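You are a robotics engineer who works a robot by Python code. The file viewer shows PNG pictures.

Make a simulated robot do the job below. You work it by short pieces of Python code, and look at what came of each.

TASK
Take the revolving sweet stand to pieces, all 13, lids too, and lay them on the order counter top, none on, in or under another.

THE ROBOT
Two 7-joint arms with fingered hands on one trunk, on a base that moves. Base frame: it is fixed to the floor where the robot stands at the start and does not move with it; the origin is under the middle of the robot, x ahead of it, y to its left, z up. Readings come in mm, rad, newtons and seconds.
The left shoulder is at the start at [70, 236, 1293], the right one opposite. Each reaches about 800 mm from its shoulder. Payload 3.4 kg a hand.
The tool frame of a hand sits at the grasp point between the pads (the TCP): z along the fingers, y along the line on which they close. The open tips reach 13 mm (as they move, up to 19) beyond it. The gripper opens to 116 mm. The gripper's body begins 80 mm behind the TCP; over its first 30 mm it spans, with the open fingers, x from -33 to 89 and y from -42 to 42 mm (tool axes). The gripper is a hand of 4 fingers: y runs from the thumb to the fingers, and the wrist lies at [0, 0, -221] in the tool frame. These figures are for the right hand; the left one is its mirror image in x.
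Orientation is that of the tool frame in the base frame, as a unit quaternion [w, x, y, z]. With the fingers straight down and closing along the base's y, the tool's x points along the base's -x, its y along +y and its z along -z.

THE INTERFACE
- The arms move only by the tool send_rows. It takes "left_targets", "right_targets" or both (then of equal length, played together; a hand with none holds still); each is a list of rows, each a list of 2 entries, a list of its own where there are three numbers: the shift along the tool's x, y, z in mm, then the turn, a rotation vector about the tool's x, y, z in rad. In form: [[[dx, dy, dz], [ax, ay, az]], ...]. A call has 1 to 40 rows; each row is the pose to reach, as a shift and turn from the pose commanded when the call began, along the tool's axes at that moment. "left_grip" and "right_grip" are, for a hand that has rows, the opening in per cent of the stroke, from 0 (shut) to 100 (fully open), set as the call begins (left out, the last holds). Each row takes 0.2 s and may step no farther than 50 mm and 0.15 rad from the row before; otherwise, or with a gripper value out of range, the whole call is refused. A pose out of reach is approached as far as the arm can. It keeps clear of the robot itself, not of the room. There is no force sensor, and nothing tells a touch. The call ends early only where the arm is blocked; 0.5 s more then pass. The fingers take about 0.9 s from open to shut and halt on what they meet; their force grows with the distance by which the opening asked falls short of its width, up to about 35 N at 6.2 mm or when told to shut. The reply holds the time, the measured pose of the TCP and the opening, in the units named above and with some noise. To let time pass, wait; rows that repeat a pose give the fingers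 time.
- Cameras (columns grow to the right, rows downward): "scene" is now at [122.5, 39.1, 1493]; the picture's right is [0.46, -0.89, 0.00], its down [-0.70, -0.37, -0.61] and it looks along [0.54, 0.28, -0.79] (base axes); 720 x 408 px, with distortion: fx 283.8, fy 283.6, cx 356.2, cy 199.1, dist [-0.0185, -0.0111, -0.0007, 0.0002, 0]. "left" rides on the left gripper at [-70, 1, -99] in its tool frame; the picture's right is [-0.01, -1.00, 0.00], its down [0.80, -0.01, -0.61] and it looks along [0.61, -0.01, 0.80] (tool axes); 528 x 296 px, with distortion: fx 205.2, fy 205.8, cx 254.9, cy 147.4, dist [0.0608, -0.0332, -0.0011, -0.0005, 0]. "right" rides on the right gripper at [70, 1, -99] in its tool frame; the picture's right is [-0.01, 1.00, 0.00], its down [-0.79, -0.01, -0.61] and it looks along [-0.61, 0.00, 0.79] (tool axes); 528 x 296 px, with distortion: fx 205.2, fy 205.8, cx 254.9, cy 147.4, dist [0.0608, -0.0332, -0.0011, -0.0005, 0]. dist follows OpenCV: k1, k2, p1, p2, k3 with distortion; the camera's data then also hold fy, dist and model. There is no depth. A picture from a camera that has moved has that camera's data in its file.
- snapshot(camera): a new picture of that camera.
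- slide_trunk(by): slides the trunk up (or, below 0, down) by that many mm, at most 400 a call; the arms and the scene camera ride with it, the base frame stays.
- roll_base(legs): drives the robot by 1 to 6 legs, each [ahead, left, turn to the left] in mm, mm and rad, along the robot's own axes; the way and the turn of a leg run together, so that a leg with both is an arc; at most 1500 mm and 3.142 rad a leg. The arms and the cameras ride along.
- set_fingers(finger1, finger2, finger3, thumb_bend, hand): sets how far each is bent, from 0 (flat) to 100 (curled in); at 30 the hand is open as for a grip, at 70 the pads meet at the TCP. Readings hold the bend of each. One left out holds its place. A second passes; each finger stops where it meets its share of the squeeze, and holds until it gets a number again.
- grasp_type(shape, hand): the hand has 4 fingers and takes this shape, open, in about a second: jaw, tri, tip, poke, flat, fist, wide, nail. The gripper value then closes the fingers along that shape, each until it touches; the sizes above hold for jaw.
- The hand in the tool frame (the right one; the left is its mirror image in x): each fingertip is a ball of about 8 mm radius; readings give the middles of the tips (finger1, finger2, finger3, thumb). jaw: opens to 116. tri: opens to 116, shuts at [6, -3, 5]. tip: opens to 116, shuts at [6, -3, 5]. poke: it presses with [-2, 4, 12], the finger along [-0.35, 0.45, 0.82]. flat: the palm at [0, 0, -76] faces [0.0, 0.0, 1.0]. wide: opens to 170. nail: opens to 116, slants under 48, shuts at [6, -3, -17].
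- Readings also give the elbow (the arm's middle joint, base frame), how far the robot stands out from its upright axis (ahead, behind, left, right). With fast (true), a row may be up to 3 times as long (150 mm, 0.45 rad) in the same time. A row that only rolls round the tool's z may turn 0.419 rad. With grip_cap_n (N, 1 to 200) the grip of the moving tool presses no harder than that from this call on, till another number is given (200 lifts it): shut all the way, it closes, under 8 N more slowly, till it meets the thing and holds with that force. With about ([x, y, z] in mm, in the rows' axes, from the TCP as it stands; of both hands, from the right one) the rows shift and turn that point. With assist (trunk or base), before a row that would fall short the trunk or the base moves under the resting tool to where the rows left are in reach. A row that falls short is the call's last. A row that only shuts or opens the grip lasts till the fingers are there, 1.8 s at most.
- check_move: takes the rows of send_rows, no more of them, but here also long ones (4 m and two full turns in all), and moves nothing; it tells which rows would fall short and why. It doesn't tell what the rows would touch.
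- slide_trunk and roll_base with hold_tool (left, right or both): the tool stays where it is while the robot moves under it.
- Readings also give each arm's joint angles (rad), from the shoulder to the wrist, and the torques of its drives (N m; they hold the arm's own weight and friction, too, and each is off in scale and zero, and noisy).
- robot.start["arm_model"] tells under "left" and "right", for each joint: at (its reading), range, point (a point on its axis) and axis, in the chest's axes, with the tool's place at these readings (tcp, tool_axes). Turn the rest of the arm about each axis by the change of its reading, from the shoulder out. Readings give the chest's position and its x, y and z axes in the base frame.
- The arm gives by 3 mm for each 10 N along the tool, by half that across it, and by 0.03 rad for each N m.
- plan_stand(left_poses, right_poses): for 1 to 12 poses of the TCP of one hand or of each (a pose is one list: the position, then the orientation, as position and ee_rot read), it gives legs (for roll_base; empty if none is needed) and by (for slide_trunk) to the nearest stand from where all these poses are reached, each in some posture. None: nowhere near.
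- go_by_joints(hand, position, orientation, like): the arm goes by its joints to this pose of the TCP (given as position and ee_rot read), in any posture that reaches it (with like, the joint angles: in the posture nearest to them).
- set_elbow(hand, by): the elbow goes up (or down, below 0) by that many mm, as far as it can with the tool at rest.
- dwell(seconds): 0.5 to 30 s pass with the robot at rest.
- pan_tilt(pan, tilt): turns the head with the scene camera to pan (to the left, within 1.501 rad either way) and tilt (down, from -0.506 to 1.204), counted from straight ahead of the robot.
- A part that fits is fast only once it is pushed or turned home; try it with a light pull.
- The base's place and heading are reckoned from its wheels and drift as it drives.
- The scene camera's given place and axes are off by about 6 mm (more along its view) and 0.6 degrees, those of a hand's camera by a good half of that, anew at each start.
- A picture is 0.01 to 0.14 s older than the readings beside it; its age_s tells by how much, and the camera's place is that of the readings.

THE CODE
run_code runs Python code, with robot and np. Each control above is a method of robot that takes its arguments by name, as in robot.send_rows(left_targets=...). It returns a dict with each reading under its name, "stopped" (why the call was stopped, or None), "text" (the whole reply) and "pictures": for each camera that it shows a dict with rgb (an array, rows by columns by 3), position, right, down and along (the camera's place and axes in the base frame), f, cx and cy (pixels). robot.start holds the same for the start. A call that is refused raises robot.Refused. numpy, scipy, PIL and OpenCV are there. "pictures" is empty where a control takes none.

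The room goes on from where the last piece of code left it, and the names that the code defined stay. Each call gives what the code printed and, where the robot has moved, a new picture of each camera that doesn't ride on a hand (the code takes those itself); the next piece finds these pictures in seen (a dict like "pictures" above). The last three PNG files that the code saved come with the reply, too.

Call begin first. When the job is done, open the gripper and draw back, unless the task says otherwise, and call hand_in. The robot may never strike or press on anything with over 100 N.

Request:
begin()

```text
The code runs in /workdir/runs/start0.
t: 0.0
left_position: [321.3, 413.1, 1382.5]
left_ee_rot: [0.0, 0.0, 1.0, -0.001]
left_opening: 115.8
left_shape: jaw
left_bend: [30.0, 30.0, 30.0, 30.0]
left_fingertips: [[-19.2, 66.1, 5.3], [19.6, 66.5, 4.3], [19.1, -65.6, 4.4], [-18.8, -65.7, 5.0]]
left_joint angles: [0.274, 2.21, 0.25, 1.646, -0.845, 1.99, -1.342]
left_joint torques: [3.54, 7.37, 4.41, -2.93, 0.09, -0.1, -0.09]
left_elbow: [52.7, 450.1, 1463.2]
right_position: [403.6, 79.1, 1288.9]
right_ee_rot: [0.0, 0.001, 1.0, -0.001]
right_opening: 116.0
right_shape: jaw
right_bend: [30.0, 30.0, 30.0, 30.0]
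right_fingertips: [[18.9, 66.2, 4.6], [-19.4, 66.2, 5.5], [-18.7, -66.4, 4.5], [19.1, -66.5, 5.0]]
right_joint angles: [1.845, -0.087, -1.168, 1.225, 1.717, -2.011, -0.171]
right_joint torques: [13.0, 1.68, 4.39, 1.16, -0.07, -0.13, -0.18]
right_elbow: [327.0, -185.2, 1380.9]
trunk travel left (down, up): [-800.0, 140.0]
robot x, y, heading: [1.1, -1.8, 0.002]
stands out: [445.0, 263.0, 524.0, 291.0]
chest position: [3.4, 1.9, 1292.4]
chest axes: [[1.0, 0.0, -0.0021], [0.0, 1.0, -0.0017], [0.0021, 0.0017, 1.0]]
head pan, tilt: [0.483, 0.913]
at 0 s; pictures: scene
```

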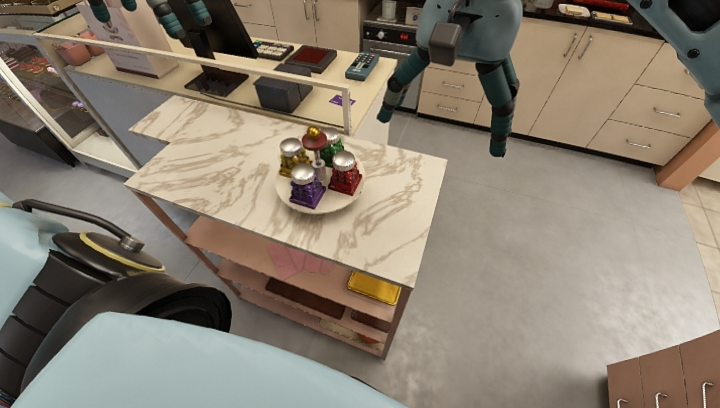

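```python
import cv2, json
from PIL import Image
s=robot.start
for k,v in s.items():
    if k not in('pictures','text'): print(k,v)
p=s['pictures']['scene']
print({k:v for k,v in p.items() if k!='rgb'})
im=p['rgb']
Image.fromarray(im[100:240,250:400]).resize((900,840),Image.LANCZOS).save('a.png')
for c in('left','right'):
    r=robot.snapshot(camera=c); q=r['pictures'][c]
    Image.fromarray(q['rgb']).resize((1056,592),Image.LANCZOS).save(c+'.png')
    print({k:v for k,v in q.items() if k!='rgb'})
```

```text
stopped None
t 0.0
left_position [321.3, 413.1, 1382.5]
left_ee_rot [0.0, 0.0, 1.0, -0.001]
left_opening 115.8
left_shape jaw
left_bend [30.0, 30.0, 30.0, 30.0]
left_fingertips [[-19.2, 66.1, 5.3], [19.6, 66.5, 4.3], [19.1, -65.6, 4.4], [-18.8, -65.7, 5.0]]
left_joint angles [0.274, 2.21, 0.25, 1.646, -0.845, 1.99, -1.342]
left_joint torques [3.54, 7.37, 4.41, -2.93, 0.09, -0.1, -0.09]
left_elbow [52.7, 450.1, 1463.2]
right_position [403.6, 79.1, 1288.9]
right_ee_rot [0.0, 0.001, 1.0, -0.001]
right_opening 116.0
right_shape jaw
right_bend [30.0, 30.0, 30.0, 30.0]
right_fingertips [[18.9, 66.2, 4.6], [-19.4, 66.2, 5.5], [-18.7, -66.4, 4.5], [19.1, -66.5, 5.0]]
right_joint angles [1.845, -0.087, -1.168, 1.225, 1.717, -2.011, -0.171]
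right_joint torques [13.0, 1.68, 4.39, 1.16, -0.07, -0.13, -0.18]
right_elbow [327.0, -185.2, 1380.9]
trunk travel left (down, up) [-800.0, 140.0]
robot x, y, heading [1.1, -1.8, 0.002]
stands out [445.0, 263.0, 524.0, 291.0]
chest position [3.4, 1.9, 1292.4]
chest axes [[1.0, 0.0, -0.0021], [0.0, 1.0, -0.0017], [0.0021, 0.0017, 1.0]]
head pan, tilt [0.483, 0.913]
arm_model {'left': {'at': [0.27384, 2.21028, 0.24888, 1.64637, -0.84439, 1.98985, -1.34198], 'range': [[-1.15192, 2.96706], [-0.40143, 2.56563], [-2.56563, 2.56563], [0.03491, 2.51327], [-2.86234, 2.86234], [-2.00713, 2.00713], [-3.00197, 3.00197]], 'point': [[67.3, 166.9, 0.5], [67.3, 233.8, 0.6], [54.0, 299.6, 47.9], [48.0, 448.8, 171.1], [131.6, 451.2, 228.3], [314.9, 408.3, 312.7], [315.1, 408.4, 257.7]], 'axis': [[0.0, -1.0, -0.0017], [0.9622, -0.0005, 0.2725], [0.1626, -0.8014, -0.5756], [0.4488, 0.5796, -0.6802], [-0.8885, 0.2078, -0.4092], [0.2264, 0.974, 0.0029], [-0.0031, -0.0023, 1.0]], 'slides': [False, False, False, False, False, False, False], 'tcp': [315.6, 408.8, 91.3], 'tool_axes': [[-1.0, -0.0003, -0.0031], [-0.0003, 1.0, 0.0023], [0.0031, 0.0023, -1.0]]}, 'right': {'at': [1.84569, -0.08639, -1.16745, 1.22452, 1.71793, -2.01097, -0.17087], 'range': [[-1.15192, 2.96706], [-0.40143, 2.56563], [-2.56563, 2.56563], [0.03491, 2.51327], [-2.86234, 2.86234], [-2.00713, 2.00713], [-3.00197, 3.00197]], 'point': [[67.3, -171.4, -0.1], [67.3, -238.3, -0.2], [145.9, -231.3, 22.2], [324.1, -188.6, 84.6], [366.6, -108.7, 130.1], [398.1, 75.1, 218.6], [398.2, 75.2, 163.6]], 'axis': [[0.0, -1.0, -0.0017], [0.2734, 0.0017, -0.9619], [0.9583, 0.0859, 0.2725], [-0.2189, -0.3925, 0.8933], [0.1525, 0.8905, 0.4287], [0.9854, -0.17, 0.0027], [0.0031, 0.0024, -1.0]], 'slides': [False, False, False, False, False, False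, False], 'tcp': [398.7, 75.6, -2.8], 'tool_axes': [[-1.0, 0.0, -0.0031], [0.0, 1.0, 0.0024], [0.0031, 0.0024, -1.0]]}}
{'position': array([ 122.5,   39.1, 1493. ]), 'right': array([ 4.649e-01, -8.853e-01,  6.000e-04]), 'down': array([-0.7016, -0.3689, -0.6096]), 'along': array([ 0.5399,  0.283 , -0.7927]), 'f': 283.8, 'cx': 356.2, 'cy': 199.1, 'fy': 283.6, 'dist': array([-0.0185, -0.0111, -0.0007,  0.0002,  0.    ]), 'model': 'radial', 'age_s': 0.107}
{'position': array([ 392.4,  413.8, 1482.2]), 'right': array([ 0.0098, -1.    ,  0.002 ]), 'down': array([-0.7944, -0.0065,  0.6073]), 'along': array([-0.6072, -0.0075, -0.7945]), 'f': 205.2, 'cx': 254.9, 'cy': 147.4, 'fy': 205.8, 'dist': array([ 0.0608, -0.0332, -0.0011, -0.0005,  0.    ]), 'model': 'radial', 'age_s': 0.102}
{'position': array([ 332.6,   80.3, 1388.9]), 'right': array([ 0.0094,  1.    , -0.0029]), 'down': array([ 0.7961, -0.0058,  0.6051]), 'along': array([ 0.6051, -0.008 , -0.7961]), 'f': 205.2, 'cx': 254.9, 'cy': 147.4, 'fy': 205.8, 'dist': array([ 0.0608, -0.0332, -0.0011, -0.0005,  0.    ]), 'model': 'radial', 'age_s': 0.09}
at 0 s; pictures: a.png, left.png, right.png
```

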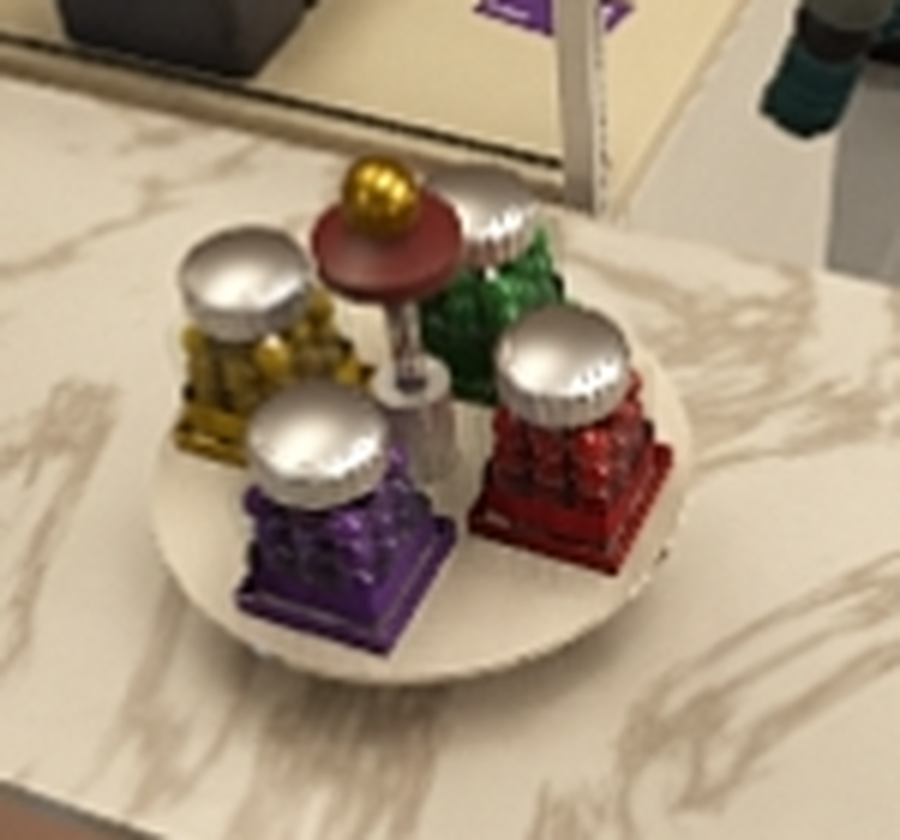

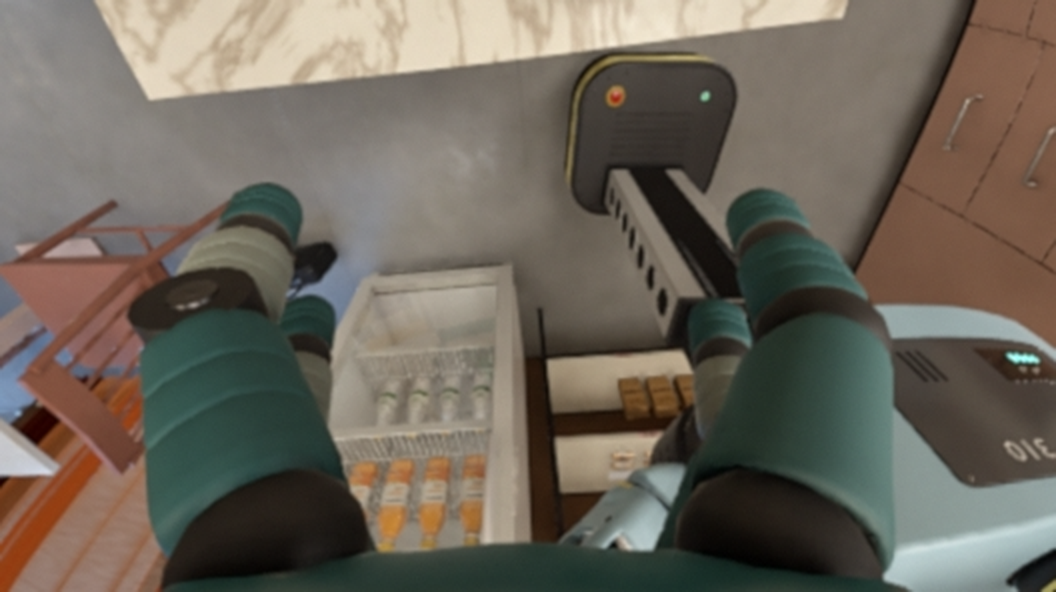

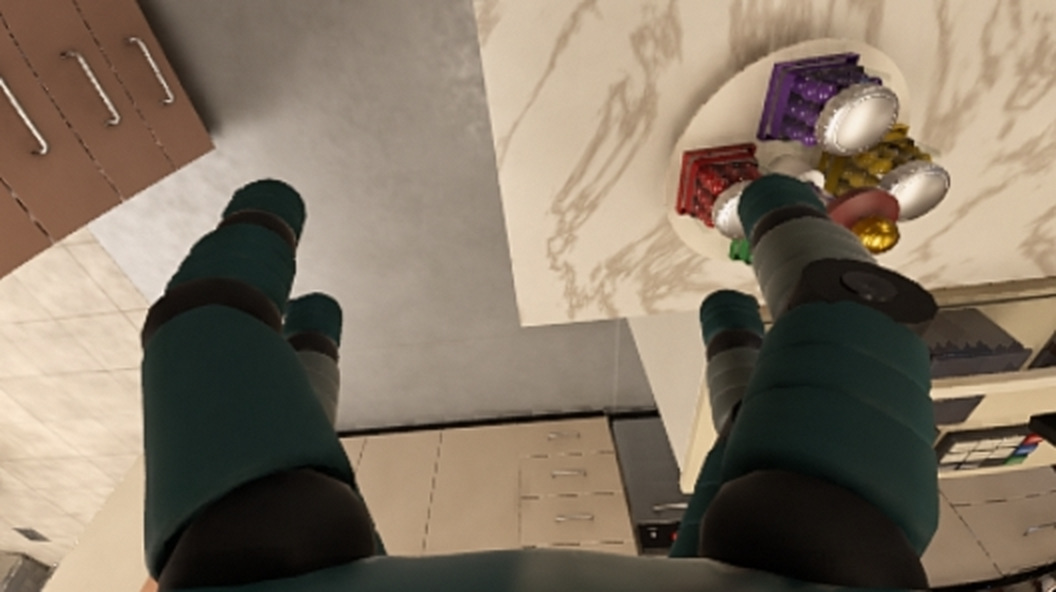

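```python
from scipy.spatial.transform import Rotation as Rot
np.set_printoptions(precision=1,suppress=True,linewidth=150)
def Kof(p): return np.array([[p['f'],0,p['cx']],[0,p.get('fy',p['f']),p['cy']],[0,0,1.]])
def ray(p,uv):
    x=cv2.undistortPoints(np.array([[uv]],float),Kof(p),np.array(p['dist'],float))[0,0]
    d=np.array(p['right'])*x[0]+np.array(p['down'])*x[1]+np.array(p['along'])
    return np.array(p['position'],float),d/np.linalg.norm(d)
def onz(p,uv,z):
    o,d=ray(p,uv); return o+d*(z-o[2])/d[2]
def proj(p,X):
    X=np.atleast_2d(np.array(X,float))-np.array(p['position'])
    C=np.stack([X@np.array(p['right']),X@np.array(p['down']),X@np.array(p['along'])],1)
    return cv2.projectPoints(C,np.zeros(3),np.zeros(3),Kof(p),np.array(p['dist'],float))[0][:,0]
def tri(obs):
    A=np.zeros((3,3));b=np.zeros(3)
    rs=[ray(p,uv) for p,uv in obs]
    for o,d in rs:
        M=np.eye(3)-np.outer(d,d);A+=M;b+=M@o
    X=np.linalg.solve(A,b)
    return X,[round(float(np.linalg.norm(np.cross(X-o,d))),1) for o,d in rs]
def snap(c): return robot.snapshot(camera=c)['pictures'][c]
def crop(p,box,k,name,grid=True):
    x0,y0,x1,y1=[int(v) for v in box]
    H,W=p['rgb'].shape[:2]
    x0=max(x0,0);y0=max(y0,0);x1=min(x1,W);y1=min(y1,H)
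    im=np.array(Image.fromarray(p['rgb'][y0:y1,x0:x1]).resize(((x1-x0)*k,(y1-y0)*k),Image.BICUBIC))
    if grid:
        st=10 if k>=5 else (20 if k>=3 else 50)
        for x in range((x0//st+1)*st,x1,st):
            X=int((x-x0+.5)*k); cv2.line(im,(X,0),(X,8),(0,255,255),1); cv2.putText(im,str(x),(X-12,20),0,.38,(0,0,255),1)
        for y in range((y0//st+1)*st,y1,st):
            Y=int((y-y0+.5)*k); cv2.line(im,(0,Y),(8,Y),(0,255,255),1); cv2.putText(im,str(y),(10,Y+4),0,.38,(0,0,255),1)
    Image.fromarray(im).save(name); return im
S0=robot.start['pictures']['scene']; R0=snap('right')
print('knob',tri([(S0,(313.5,132.5)),(R0,(439,117.5))]))
print('corner',tri([(S0,(447,159.5)),(R0,(260.5,163))]))
print('purple lid',tri([(S0,(303,172)),(R0,(432,58))]))
print('yellow lid',tri([(S0,(291,146)),(R0,(461,96))]))
X,_=tri([(S0,(447,159.5)),(R0,(260.5,163))])
for uv in[(447,159.5),(414,288),(124,184),(168,144),(128,131),(175,96),(350,136)]:
    print(uv,onz(S0,uv,X[2]))
```

```text
knob (array([ 468.4,  314.8, 1143.8]), [4.5, 4.5])
corner (array([724.7,  84.7, 949.5]), [6.9, 6.9])
purple lid (array([ 408.4,  308.2, 1093.5]), [4.9, 4.9])
yellow lid (array([ 458.7,  372.1, 1096.3]), [6.7, 6.7])
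(447, 159.5) [727.3  78.1 949.5]
(414, 288) [351.2  31.4 949.5]
(124, 184) [258.3 783.1 949.5]
(168, 144) [417.5 805.3 949.5]
(128, 131) [400.9 966.5 949.5]
(175, 96) [597.7 986.9 949.5]
(350, 136) [689.9 357.1 949.5]
at 0 s; pictures: none, as the robot has not moved
```

```python
ims=[]
P={}
for pan,tilt in[(1.1,0.8),(0.0,1.15),(-1.0,0.9)]:
    r=robot.pan_tilt(pan=pan,tilt=tilt); P[pan]=r['pictures']['scene']; ims.append(r['pictures']['scene']['rgb'])
Image.fromarray(np.vstack(ims)).save('a.png')
r=robot.pan_tilt(pan=0.6,tilt=0.9)
print(r['text'])
```

```text
Traceback (most recent call last):
  File "code3", line 5, in <module>
    r=robot.pan_tilt(pan=pan,tilt=tilt); P[pan]=r['pictures']['scene']; ims.append(r['pictures']['scene']['rgb'])
                                                ~~~~~~~~~~~~~^^^^^^^^^
KeyError: 'scene'
at 1 s; pictures: scene
```

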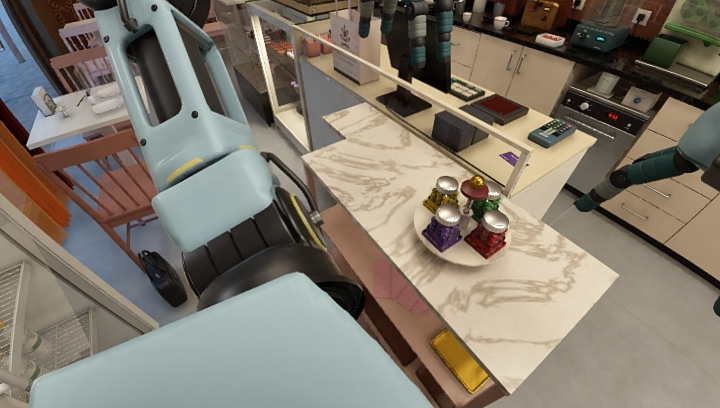

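```python
ims=[]
P={}
for pan,tilt in[(1.5,0.5),(0.0,1.2),(-1.0,0.9)]:
    r=robot.pan_tilt(pan=pan,tilt=tilt); P[pan]=snap('scene'); ims.append(P[pan]['rgb'])
Image.fromarray(np.vstack(ims)).save('a.png')
r=robot.pan_tilt(pan=0.6,tilt=0.6)
print(r['text'])
```

```text
t: 8.4
left_position: [321.5, 412.7, 1382.8]
left_ee_rot: [0.0, 0.0, 1.0, -0.001]
left_opening: 115.8
left_shape: jaw
left_bend: [30.0, 30.0, 30.0, 30.0]
left_fingertips: [[-19.2, 66.1, 5.3], [19.6, 66.5, 4.3], [19.1, -65.6, 4.4], [-18.8, -65.7, 5.0]]
left_joint angles: [0.271, 2.211, 0.25, 1.644, -0.843, 1.99, -1.342]
left_joint torques: [3.67, 7.16, 4.36, -2.88, 0.07, -0.09, -0.1]
left_elbow: [48.9, 450.9, 1463.6]
right_position: [403.5, 79.1, 1289.0]
right_ee_rot: [0.0, 0.001, 1.0, -0.001]
right_opening: 116.0
right_shape: jaw
right_bend: [30.0, 30.0, 30.0, 30.0]
right_fingertips: [[18.9, 66.2, 4.6], [-19.4, 66.2, 5.5], [-18.7, -66.4, 4.5], [19.1, -66.5, 5.0]]
right_joint angles: [1.847, -0.087, -1.168, 1.223, 1.719, -2.012, -0.171]
right_joint torques: [12.95, 1.82, 4.27, 0.9, -0.03, -0.12, -0.22]
right_elbow: [327.0, -185.2, 1380.9]
trunk travel left (down, up): [-800.0, 140.0]
robot x, y, heading: [1.1, -1.8, 0.002]
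stands out: [445.0, 263.0, 524.0, 291.0]
chest position: [3.4, 1.9, 1292.4]
chest axes: [[1.0, 0.0, -0.0021], [0.0, 1.0, -0.0017], [0.0021, 0.0017, 1.0]]
head pan, tilt: [0.6, 0.602]
at 8 s; pictures: scene, a.png
```

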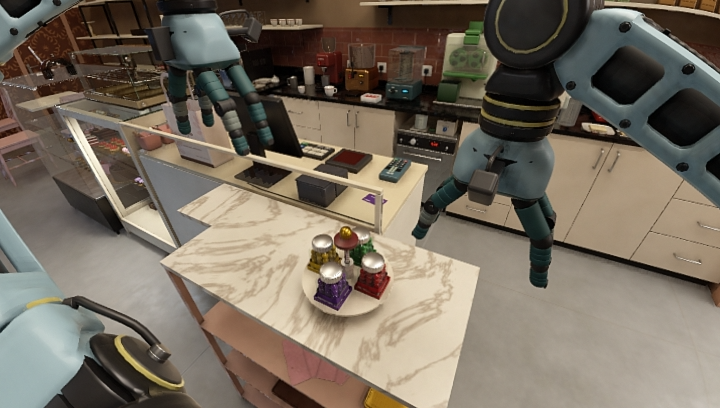

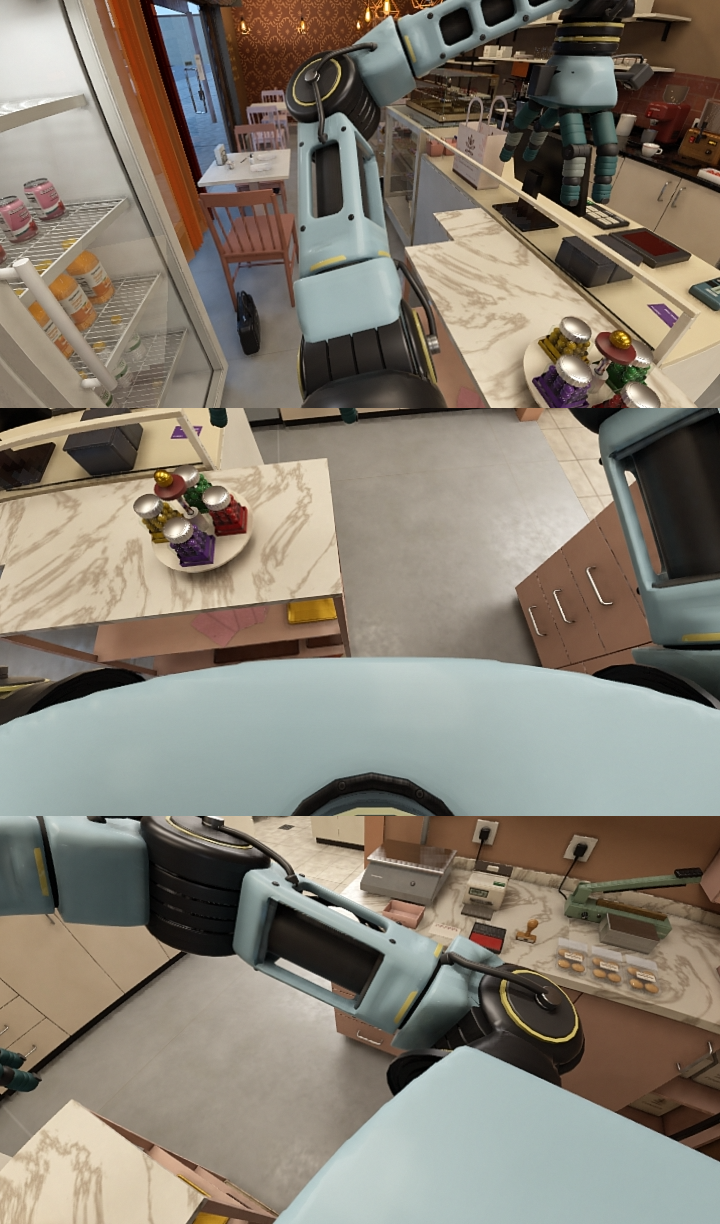

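```python
L0=snap('left')
for n,uv in[('fridge1',(187,138)),('fridge2',(256,132)),('bag',(160,130)),('base',(300,30)),('base',(365,35)),('base',(285,100))]:
    print(n,onz(L0,uv,0),onz(L0,uv,200))
for uv in[(225,372),(250,352),(235,305)]: print(onz(P[1.5],uv,0))
for uv in[(343,186),(327,50),(0,225),(0,83)]: print(onz(P[0.0],uv,950))
print(robot.plan_stand(left_poses=[[468,315,1150,0,0,1,0]],right_poses=[[468,315,1150,0,0,1,0]]))
```

```text
fridge1 [-644.6  991.5    0. ] [-504.7  913.5  200. ]
fridge2 [-576.4  390.2    0. ] [-445.7  393.3  200. ]
bag [-565.1 1200.4   -0. ] [-435.9 1094.3  200. ]
base [181.2 124.6   0. ] [209.7 163.6 200. ]
base [ 153.4 -289.3    0. ] [ 185.7 -194.5  200. ]
base [-282.3  170.4    0. ] [-191.3  203.2  200. ]
[-582.  1010.7    0. ]
[-475.7 1119.6    0. ]
[-660.1 1466.2    0. ]
[340.6  28.4 950. ]
[710.8  74.9 950. ]
[253.9 730.8 950. ]
[634.4 930.4 950. ]
{'stopped': None, 'text': 'legs: [[0.0, 300.0, 0.0]]\nby: 100.0', 'legs': [[0.0, 300.0, 0.0]], 'by': 100.0, 'pictures': {}}
at 8 s; pictures: scene
```

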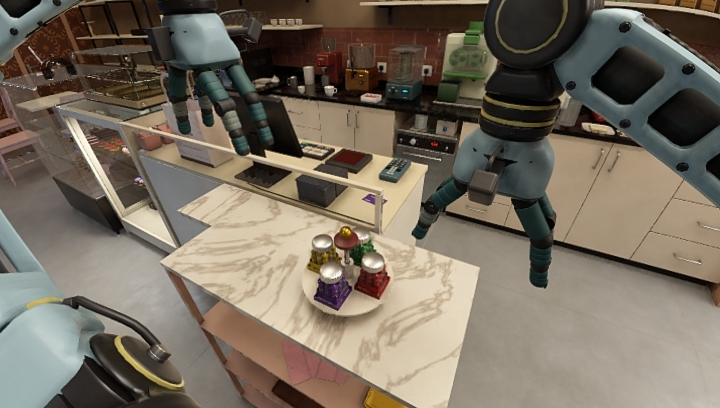

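```python
r=robot.roll_base(legs=[[-15,265,0],[0,0,0.123]])
print(r['text'])
r=robot.pan_tilt(pan=0.0,tilt=0.9)
```

```text
t: 11.3
left_position: [255.6, 712.3, 1382.7]
left_ee_rot: [-0.001, -0.06, 0.998, 0.001]
left_opening: 115.8
left_shape: jaw
left_bend: [30.0, 30.0, 30.0, 30.0]
left_fingertips: [[-19.2, 66.1, 5.3], [19.6, 66.5, 4.3], [19.1, -65.6, 4.4], [-18.8, -65.7, 5.0]]
left_joint angles: [0.272, 2.211, 0.25, 1.648, -0.843, 1.99, -1.34]
left_joint torques: [3.76, 6.93, 4.2, -3.36, 0.04, -0.03, -0.13]
left_elbow: [-21.1, 718.0, 1465.4]
right_position: [375.8, 391.7, 1288.3]
right_ee_rot: [-0.002, -0.061, 0.998, 0.0]
right_opening: 116.0
right_shape: jaw
right_bend: [30.0, 30.0, 30.0, 30.0]
right_fingertips: [[18.9, 66.2, 4.6], [-19.4, 66.2, 5.5], [-18.7, -66.4, 4.5], [19.1, -66.5, 5.0]]
right_joint angles: [1.845, -0.086, -1.168, 1.223, 1.719, -2.012, -0.171]
right_joint torques: [13.07, 0.92, 4.24, 1.06, -0.03, -0.08, -0.19]
right_elbow: [328.4, 119.9, 1377.3]
trunk travel left (down, up): [-800.0, 140.0]
robot x, y, heading: [-15.6, 267.2, 0.122]
stands out: [447.0, 263.0, 521.0, 294.0]
chest position: [-12.5, 266.3, 1294.1]
chest axes: [[0.9928, 0.1197, -0.003], [-0.1197, 0.9928, 0.0005], [0.003, -0.0002, 1.0]]
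head pan, tilt: [0.6, 0.602]
at 13 s; pictures: scene
```

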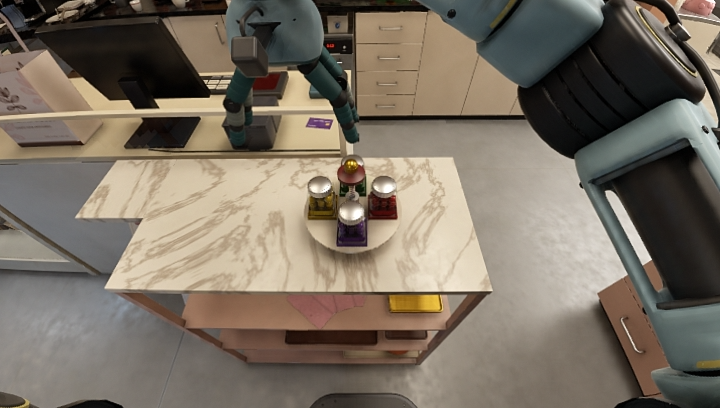

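```python
HD=0.122; O=np.array([-15.6,267.2,0.]); RW=Rot.from_euler('z',HD).as_matrix()
def toW(p): return RW.T@(np.array(p,float)-O)
def frW(p): return RW@np.array(p,float)+O
def q2R(q): return Rot.from_quat([q[1],q[2],q[3],q[0]]).as_matrix()
def R2q(R): q=Rot.from_matrix(R).as_quat(); return [float(q[3]),float(q[0]),float(q[1]),float(q[2])]
def picW(p):
    q=dict(p); q['position']=toW(p['position'])
    for k in('right','down','along'): q[k]=RW.T@np.array(p[k])
    return q
last=r
def snap(c):
    global last
    r=robot.snapshot(camera=c)
    if 'left_position' in r: last=r
    return picW(r['pictures'][c])
def pose(h,r=None):
    r=r or last
    return toW(r[h+'_position']),RW.T@q2R(r[h+'_ee_rot'])
def Rz(a): return Rot.from_euler('z',a).as_matrix()
def Ry(a): return Rot.from_euler('y',a).as_matrix()
def Rx(a): return Rot.from_euler('x',a).as_matrix()
D0=np.diag([-1.,1,-1])
def down(yaw=0,tilt=0):
    # tilt>0: fingers lean ahead (along the yawed x)
    return Rz(yaw)@Ry(-tilt)@D0
cmd={h:pose(h) for h in('left','right')}
def mkrows(h,way,step=30,rstep=0.12):
    p0,R0=cmd[h]; rows=[]; pa,Ra=p0,R0
    for pb,Rb in way:
        pb=np.array(pb,float); Rb=Ra if Rb is None else Rb
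        rv=Rot.from_matrix(Ra.T@Rb).as_rotvec()
        n=max(1,int(np.ceil(max(np.linalg.norm(pb-pa)/step,np.linalg.norm(rv)/rstep)-1e-6)))
        for i in range(1,n+1):
            rows.append((pa+(pb-pa)*i/n,Ra@Rot.from_rotvec(rv*i/n).as_matrix()))
        pa,Ra=pb,Rb
    return rows
def rel(h,rows):
    p0,R0=cmd[h]
    return [[(R0.T@(p-p0)).tolist(),Rot.from_matrix(R0.T@R).as_rotvec().tolist()] for p,R in rows]
def stat(h,r=None):
    r=r or last
    p,R=pose(h,r)
    e=Rot.from_matrix(R@cmd[h][1].T).as_rotvec()
    print(h,'p',p,'err',p-cmd[h][0],'roterr(deg)',np.degrees(e),'open',r[h+'_opening'],'bend',r[h+'_bend'],'stop',r['stopped'])
def send(h,rows,grip=None,verbose=True,**kw):
    global last
    while rows:
        k=min(40,len(rows))
        # keep the rotation vector of a call under ~2.6 rad
        for i in range(k):
            if Rot.from_matrix(cmd[h][1].T@rows[i][1]).magnitude()>2.6: k=i;break
        a={h+'_targets':rel(h,rows[:k])}
        if grip is not None: a[h+'_grip']=float(grip)
        r=robot.send_rows(**a,**kw); last=r
        cmd[h]=rows[k-1]; rows=rows[k:]
        if r['stopped']:
            stat(h); print('STOPPED',r['stopped']); cmd[h]=pose(h); return False
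    if verbose: stat(h)
    return True
def move(h,p=None,R=None,grip=None,step=30,rstep=0.12,verbose=True,**kw):
    p=cmd[h][0] if p is None else p
    return send(h,mkrows(h,[(p,R)],step,rstep),grip,verbose,**kw)
def check(h,way):
    p0,R0=cmd[h]
    rows=[];Ra=R0
    for p,R in way:
        Ra=Ra if R is None else R; rows.append((np.array(p,float),Ra))
    r=robot.check_move(**{h+'_targets':rel(h,rows)}); print(r['text']); return r
def joints(h,p,R,like=None):
    global last
    a=dict(hand=h,position=frW(p).tolist(),orientation=R2q(RW@R))
    if like is not None: a['like']=list(like)
    r=robot.go_by_joints(**a); last=r; cmd[h]=(np.array(p,float),R); stat(h); print(r[h+'_joint angles'],toW(r[h+'_elbow'])); return r
print(cmd)
S1=snap('scene'); print(S1['position'])
crop(S1,(295,140,410,265),7,'a.png')
for uv in[(492,291),(453,158),(105,288),(143,219),(76,217),(117,160)]: print(onz(S1,uv,950))
print('knob',onz(S1,(352,166),1144))
check('right',[([380,0,1288],down(0))])
check('right',[([380,-100,1288],down(0)),([380,-100,1200],down(0))])
```

```text
{'left': (array([ 321.6,  413.4, 1380.8]), array([[-1.,  0., -0.],
       [ 0.,  1., -0.],
       [ 0., -0., -1.]])), 'right': (array([ 403.8,   79.1, 1288.7]), array([[-1., -0., -0.],
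       [-0.,  1., -0.],
       [ 0., -0., -1.]]))}
[ 131.7    1.9 1494. ]
[ 331.4 -265.2  950. ]
[ 705.9 -267.8  950. ]
[334.5 502.8 950. ]
[501.6 500.1 950. ]
[506.3 671.1 950. ]
[700.5 669.6 950. ]
knob [ 481.    8. 1144.]
every row is in reach
right fingertips at the last pose, as now bent (base frame): [[333.0, 375.0, 1283.0], [371.0, 379.0, 1283.0], [387.0, 248.0, 1283.0], [349.0, 244.0, 1283.0]]
every row is in reach
right fingertips at the last pose, as now bent (base frame): [[345.0, 275.0, 1195.0], [383.0, 280.0, 1195.0], [399.0, 149.0, 1195.0], [361.0, 144.0, 1195.0]]
at 13 s; pictures: scene, a.png
```

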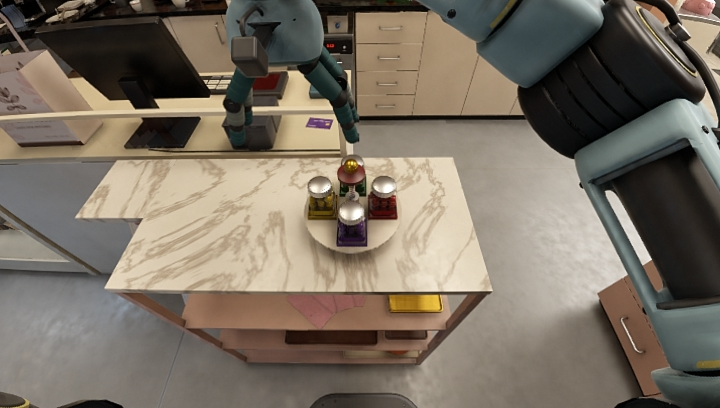

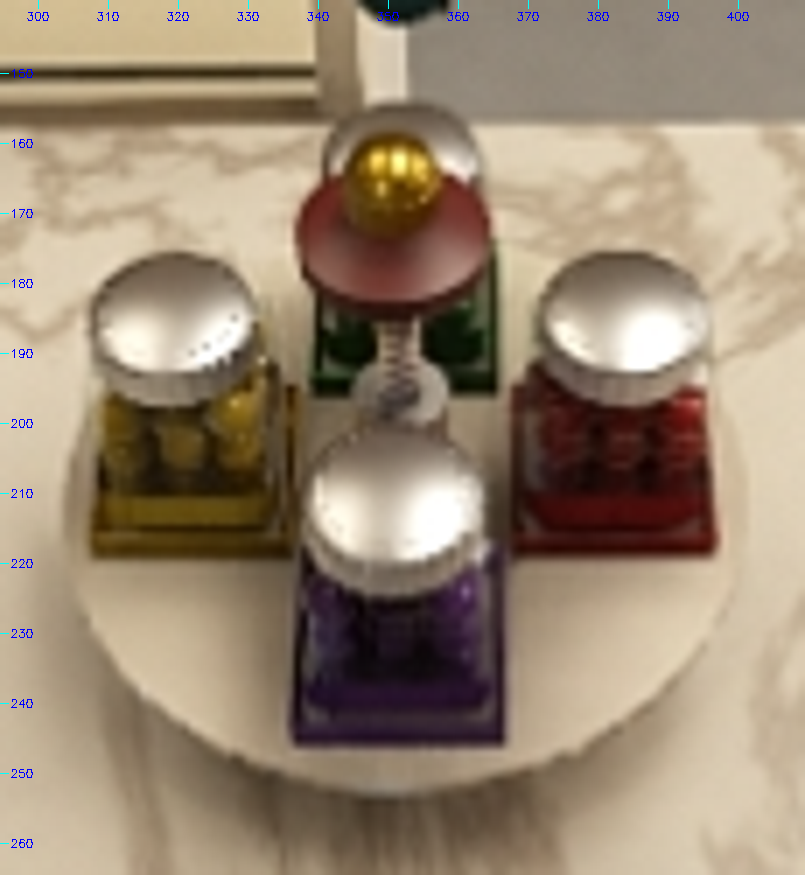

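```python
move('right',[400,8,1230],down(0))
V1=snap('right'); crop(V1,(150,0,380,200),4,'a.png')
print(last['right_joint angles'])
check('right',[([400,-150,1230],down(0)),([420,-170,1200],down(1.0,0.4)),([480,-170,1050],down(1.57,0.9))])
```

```text
right p [ 396.6    8.  1230.4] err [-3.4 -0.   0.4] roterr(deg) [-0.1  0.1  0. ] open 116.0 bend [30.0, 30.0, 30.0, 30.0] stop None
[1.885, 0.269, -1.417, 1.639, 1.897, -1.778, -0.143]
every row is in reach
right fingertips at the last pose, as now bent (base frame): [[415.0, 139.0, 1032.0], [412.0, 163.0, 1062.0], [543.0, 178.0, 1062.0], [546.0, 155.0, 1032.0]]
at 15 s; pictures: scene, a.png
```

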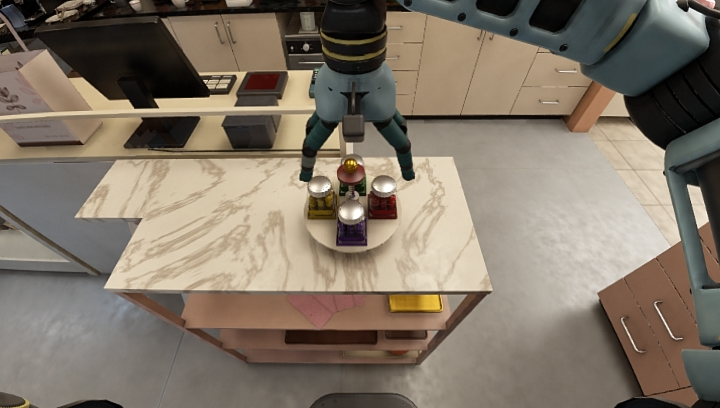

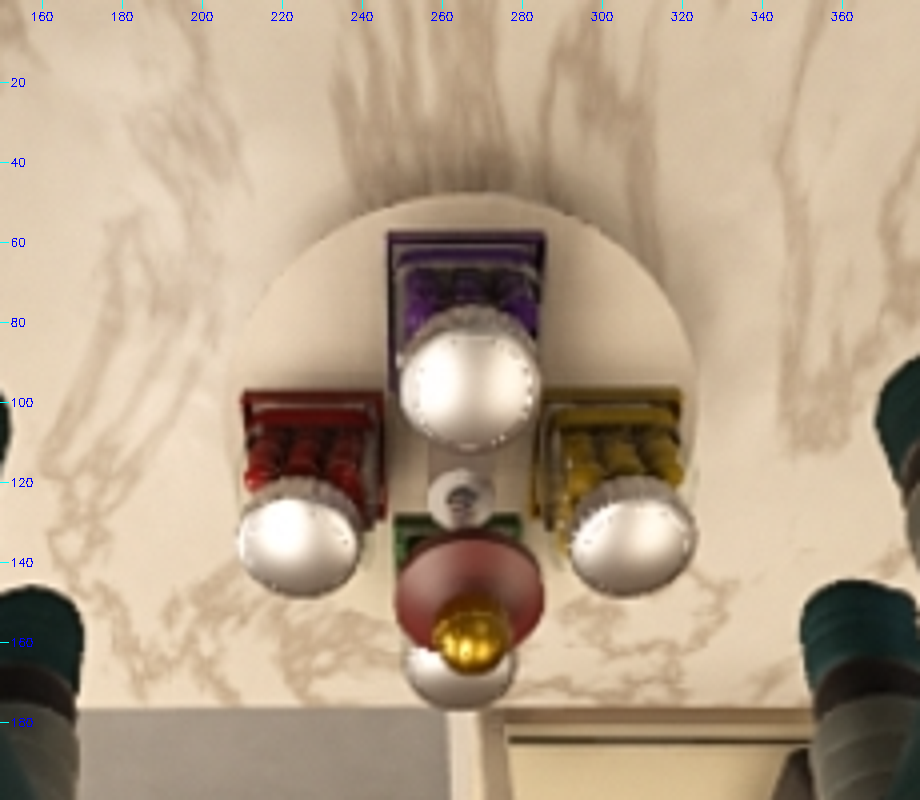

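```python
send('right',mkrows('right',[([400,-150,1230],down(0)),([420,-190,1200],down(1.0,0.4))]))
V2=snap('right')
move('right',[480,-190,1060],down(1.57,0.9))
V3=snap('right')
def show(p,box,k,name,flip=True):
    im=crop(p,box,k,name); 
crop(V2,(0,0,528,296),2,'a.png'); crop(V3,(130,30,400,270),4,'b.png')
print(last['right_joint angles'],V3['position'])
```

```text
right p [ 418.4 -192.4 1199.6] err [-1.6 -2.4 -0.4] roterr(deg) [ 0.2  0.  -0.3] open 116.0 bend [30.0, 30.0, 30.0, 30.0] stop None
right p [ 479.2 -191.2 1060.5] err [-0.8 -1.2  0.5] roterr(deg) [ 0.1 -0.2 -0. ] open 116.0 bend [30.0, 30.0, 30.0, 30.0] stop None
[1.162, 1.159, -1.347, 1.637, 2.292, -1.11, -2.957] [ 476.9 -312.8 1066.6]
at 21 s; pictures: scene, a.png, b.png
```

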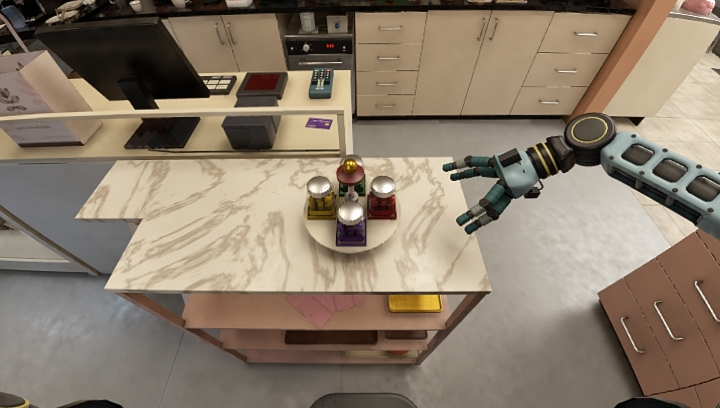

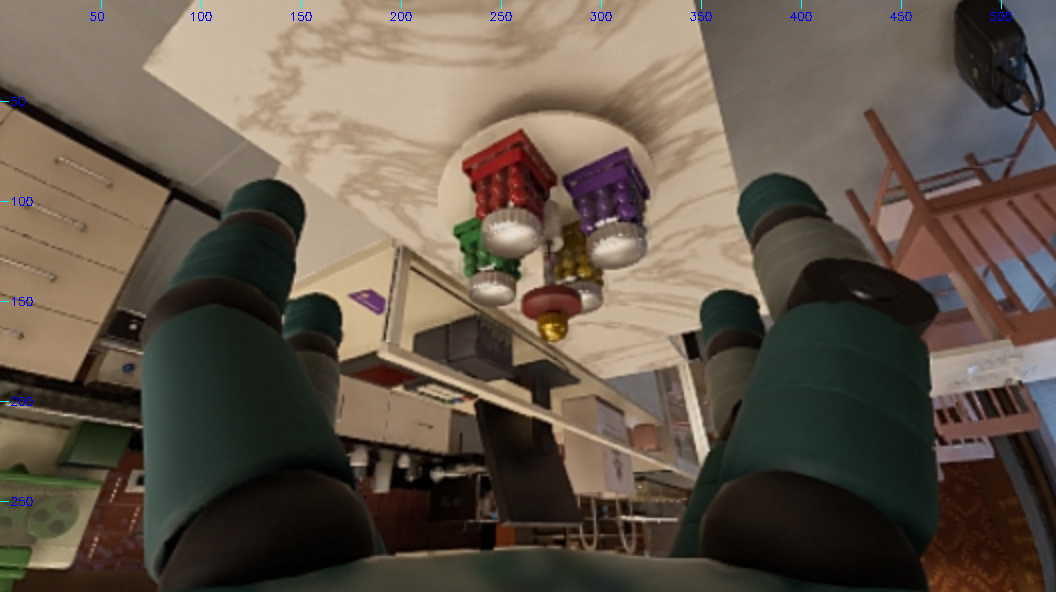

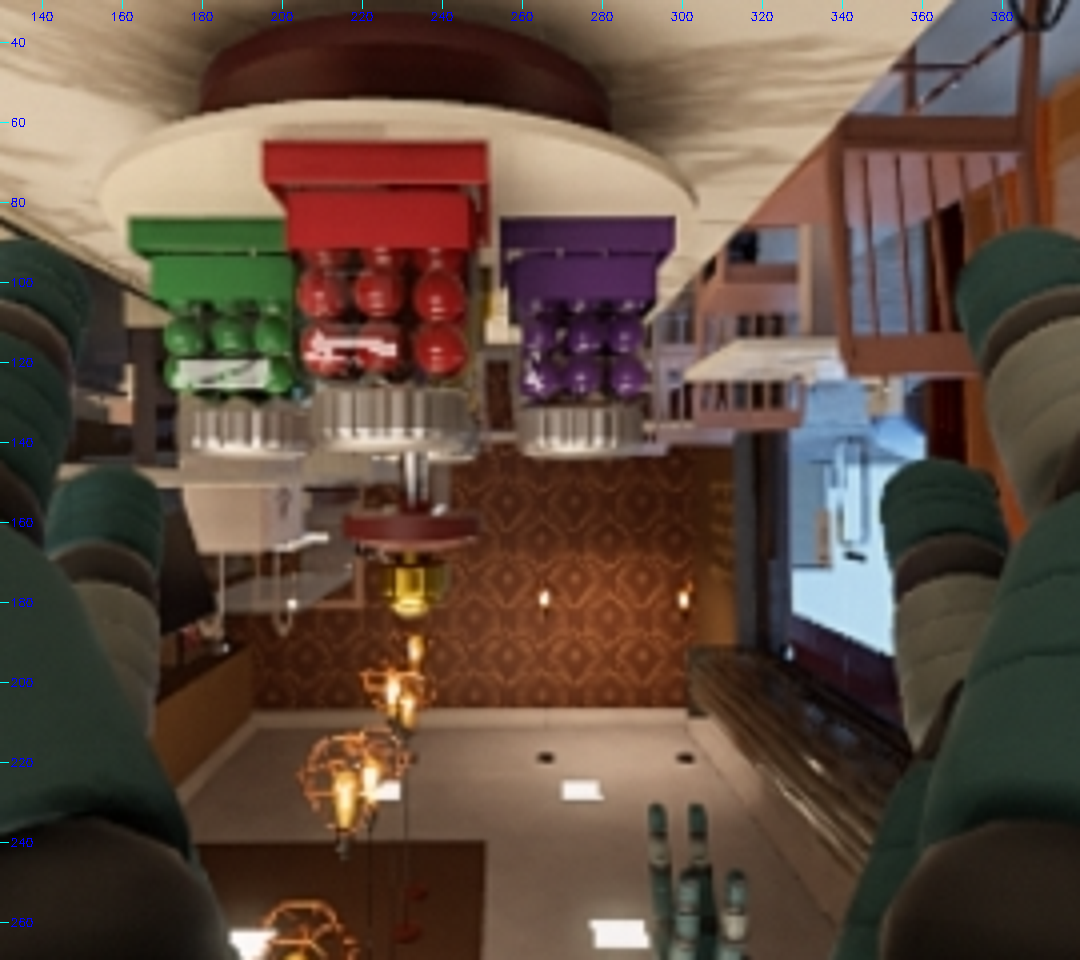

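```python
def crop(p,box,k,name=None,flip=False,marks=None):
    x0,y0,x1,y1=[int(v) for v in box]
    H,W=p['rgb'].shape[:2]
    x0=max(x0,0);y0=max(y0,0);x1=min(x1,W);y1=min(y1,H)
    im=np.array(Image.fromarray(p['rgb'][y0:y1,x0:x1]).resize(((x1-x0)*k,(y1-y0)*k),Image.BICUBIC))
    if flip: im=np.ascontiguousarray(im[::-1,::-1])
    h,w=im.shape[:2]
    fx=lambda x:int(round((x-x0+.5)*k-.5)) if not flip else w-1-int(round((x-x0+.5)*k-.5))
    fy=lambda y:int(round((y-y0+.5)*k-.5)) if not flip else h-1-int(round((y-y0+.5)*k-.5))
    st=10 if k>=5 else (20 if k>=3 else 50)
    for x in range((x0//st+1)*st,x1,st):
        X=fx(x); cv2.line(im,(X,0),(X,8),(0,255,255),1); cv2.putText(im,str(x),(X-12,20),0,.38,(0,0,255),1)
    for y in range((y0//st+1)*st,y1,st):
        Y=fy(y); cv2.line(im,(0,Y),(8,Y),(0,255,255),1); cv2.putText(im,str(y),(10,Y+4),0,.38,(0,0,255),1)
    if marks is not None:
        for u,v in proj(p,marks):
            if np.isfinite(u) and abs(u)<5000 and abs(v)<5000: cv2.circle(im,(fx(u),fy(v)),1,(0,255,0),-1)
    if name: Image.fromarray(im).save(name)
    return im
def circ(c,r,n=48):
    a=np.linspace(0,2*np.pi,n,endpoint=False); return np.array(c,float)+np.stack([r*np.cos(a),r*np.sin(a),0*a],1)
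print('knob',tri([(V1,(267.5,158)),(V2,(275.5,162)),(V3,(232.5,174.5))]))
print('knob+scene',tri([(V1,(267.5,158)),(V3,(232.5,174.5)),(S1,(351,166))]))
print('purple lid',tri([(V1,(266.5,99)),(V2,(309,125)),(V3,(275,143))]))
print('red lid',tri([(V1,(223.5,137)),(V2,(255,118)),(V3,(227.5,143))]))
print('red socket corner bottom',tri([(V1,(210,97)),(V2,(261,64)),(V3,(251,65))]))
print('far right corner',tri([(V2,(71,33.5)),(S1,(453,158))]))
```

```text
knob (array([ 515.5,   24.1, 1104.3]), [1.2, 2.2, 1.2])
knob+scene (array([ 516.2,   17.7, 1106. ]), [6.9, 1.6, 7.4])
purple lid (array([ 446.5,   23. , 1052.9]), [3.7, 4.2, 1.1])
red lid (array([ 513.3,  -46. , 1053.6]), [2.1, 4.3, 3.1])
red socket corner bottom (array([482.1, -75.7, 968.2]), [1.2, 1.9, 0.7])
far right corner (array([ 709.1, -269.6,  945.8]), [0.8, 0.8])
at 21 s; pictures: none, as the robot has not moved
```

```python
def view(h):
    p=snap(h); p['tcp']=pose(h); p['hand']=h; return p
r=robot.snapshot(camera='right'); print(list(r.keys()))
C=np.array([515,22,0.])
def around(yaw,tilt,dist,z):
    return np.array([C[0]-dist*np.cos(yaw),C[1]-dist*np.sin(yaw),z]),down(yaw,tilt)
VS=[V1,V2,V3]
p,R=around(0.785,0.9,175,1075)
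check('right',[(np.array([420,-170,1075]),down(1.1,0.9)),(p,R)])
```

```text
['stopped', 'text', 'taken', 'pictures']
right hand would fall short: row 2 (row 2: joint 4 at its end (1 is at the shoulder); short by 26.0 mm and 0.105 rad; the last pose is in reach with the trunk moved by 50.0 mm; with assist the robot looks for a place from which the rows are in reach)
right fingertips at the last pose, as now bent (base frame): [[327.0, 247.0, 1057.0], [341.0, 265.0, 1087.0], [445.0, 184.0, 1087.0], [430.0, 165.0, 1057.0]]
at 21 s; pictures: scene
```

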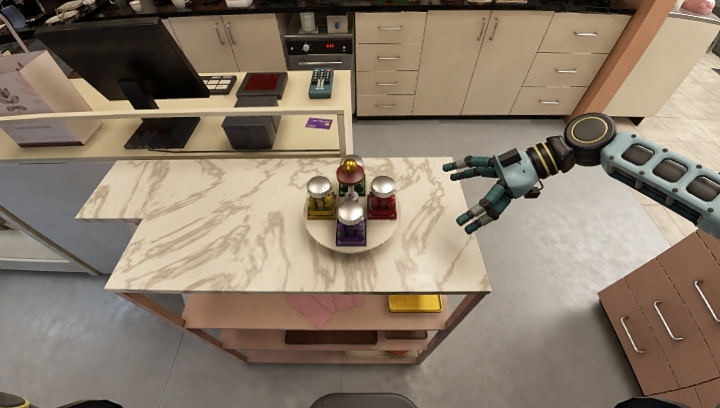

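```python
def trunk(by,**kw):
    global last
    r=robot.slide_trunk(by=by,**kw); last=r
    for h in cmd: cmd[h]=pose(h)
    print(r['stopped'],r['trunk travel left (down, up)'],cmd['left'][0],cmd['right'][0])
trunk(80)
p,R=around(0.785,0.85,150,1085)
rr=check('right',[(np.array([420,-170,1100]),down(1.1,0.85)),(p,R)])
if 'every row' in rr['text']:
    send('right',mkrows('right',[(np.array([420,-170,1100]),down(1.1,0.85)),(p,R)]))
    V4=view('right'); crop(V4,(140,10,380,220),5,'a.png',flip=True); VS.append(V4)
```

```text
None [-880.0, 60.0] [ 322.7  412.5 1461.3] [ 477.3 -191.  1138.6]
every row is in reach
right fingertips at the last pose, as now bent (base frame): [[344.0, 267.0, 1069.0], [359.0, 287.0, 1098.0], [463.0, 205.0, 1097.0], [448.0, 186.0, 1069.0]]
right p [ 411.7  -84.2 1088.7] err [ 2.8 -0.2  3.7] roterr(deg) [ 0.1  0.2 -0.2] open 116.0 bend [30.0, 30.0, 30.0, 30.0] stop None
at 25 s; pictures: scene, a.png
```

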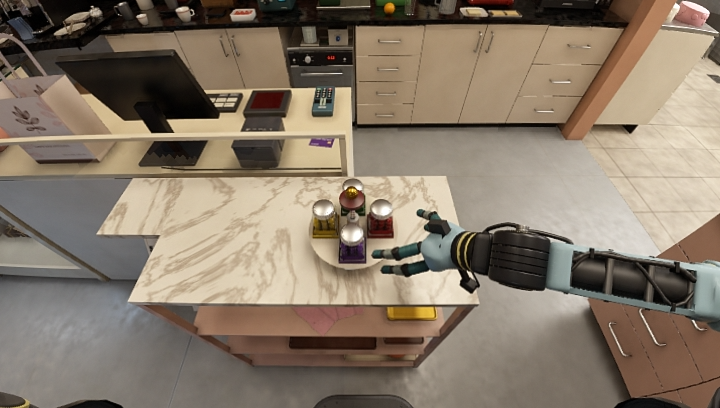

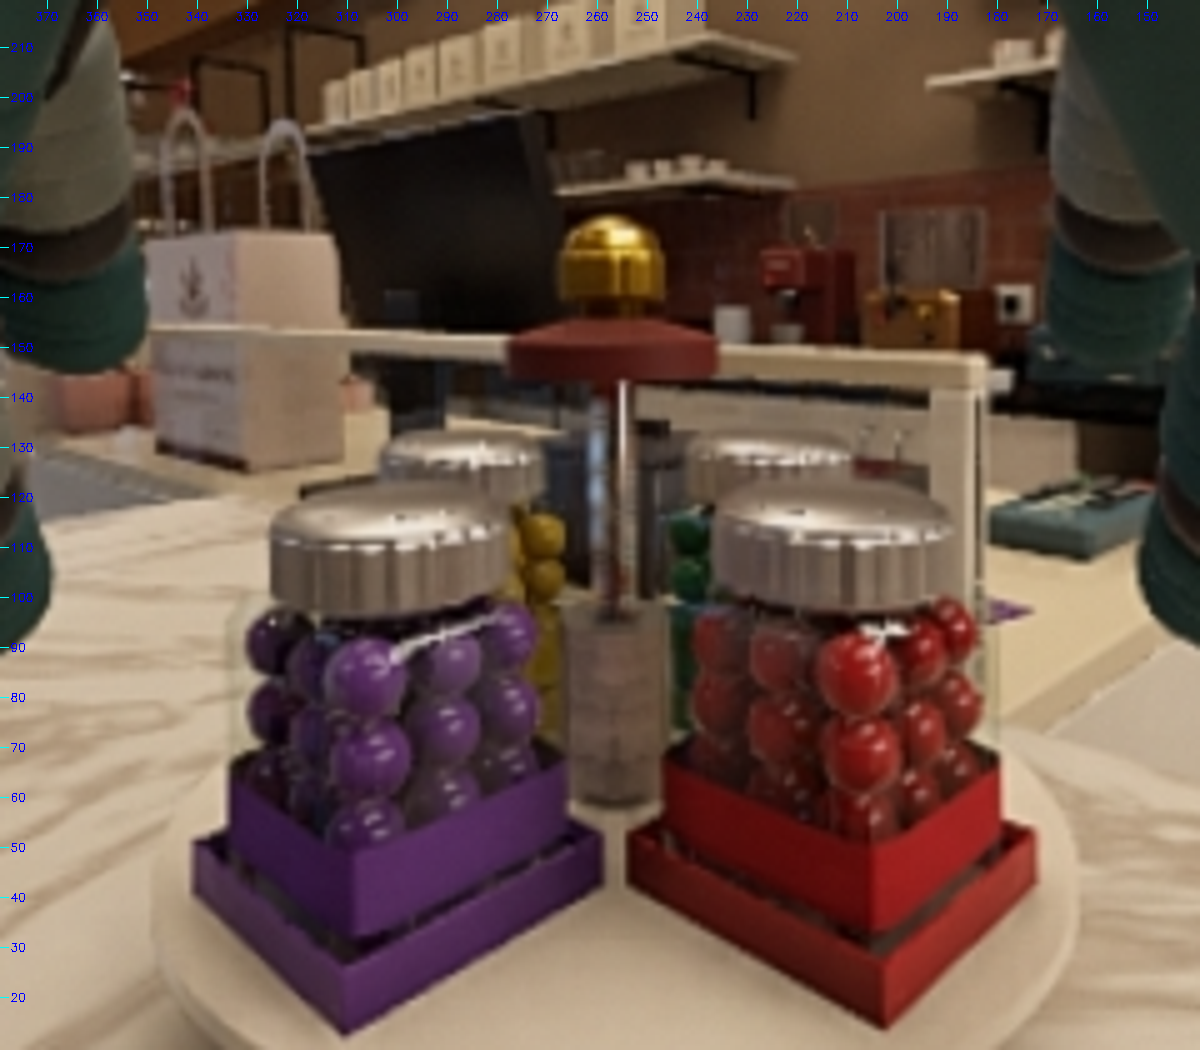

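```python
def rest(s=0.5):
    global last
    last=robot.dwell(seconds=s); return last
for i in range(4):
    rest(); q=snap('right'); p,R=pose('right'); print(p,np.degrees(Rot.from_matrix(R@cmd['right'][1].T).as_rotvec()),np.round(R.T@(q['position']-p),2),pose('left')[0])
def view(h):
    rest(); p=snap(h); p['tcp']=pose(h); p['hand']=h; return p
V4=view('right'); VS=[V1,V2,V3,V4]
way=[([400,-100,1200],down(0.6,0.4)),([420,0,1200],down(0,0)),([500,-150,1200],down(0.8,-0.3)),([520,-170,1100],down(0,-0.5)),([480,100,1230],down(-0.5,-0.2))]
check('right',way)
```

```text
[ 411.7  -84.2 1088.2] [ 0.1  0.2 -0.2] [ 71.9   3.  -99.8] [ 322.4  412.7 1461.5]
[ 410.8  -84.4 1088.2] [ 0.   0.3 -0.2] [ 71.5   2.2 -99. ] [ 322.5  412.7 1461.5]
[ 410.8  -84.5 1088.2] [ 0.   0.3 -0.2] [ 71.5   2.3 -99. ] [ 322.5  412.6 1461.6]
[ 410.8  -84.5 1088.3] [ 0.   0.3 -0.2] [ 71.6   2.3 -98.9] [ 322.5  412.6 1461.6]
every row is in reach
right fingertips at the last pose, as now bent (base frame): [[457.0, 493.0, 1230.0], [491.0, 479.0, 1222.0], [442.0, 357.0, 1223.0], [408.0, 371.0, 1230.0]]
at 28 s; pictures: scene
```

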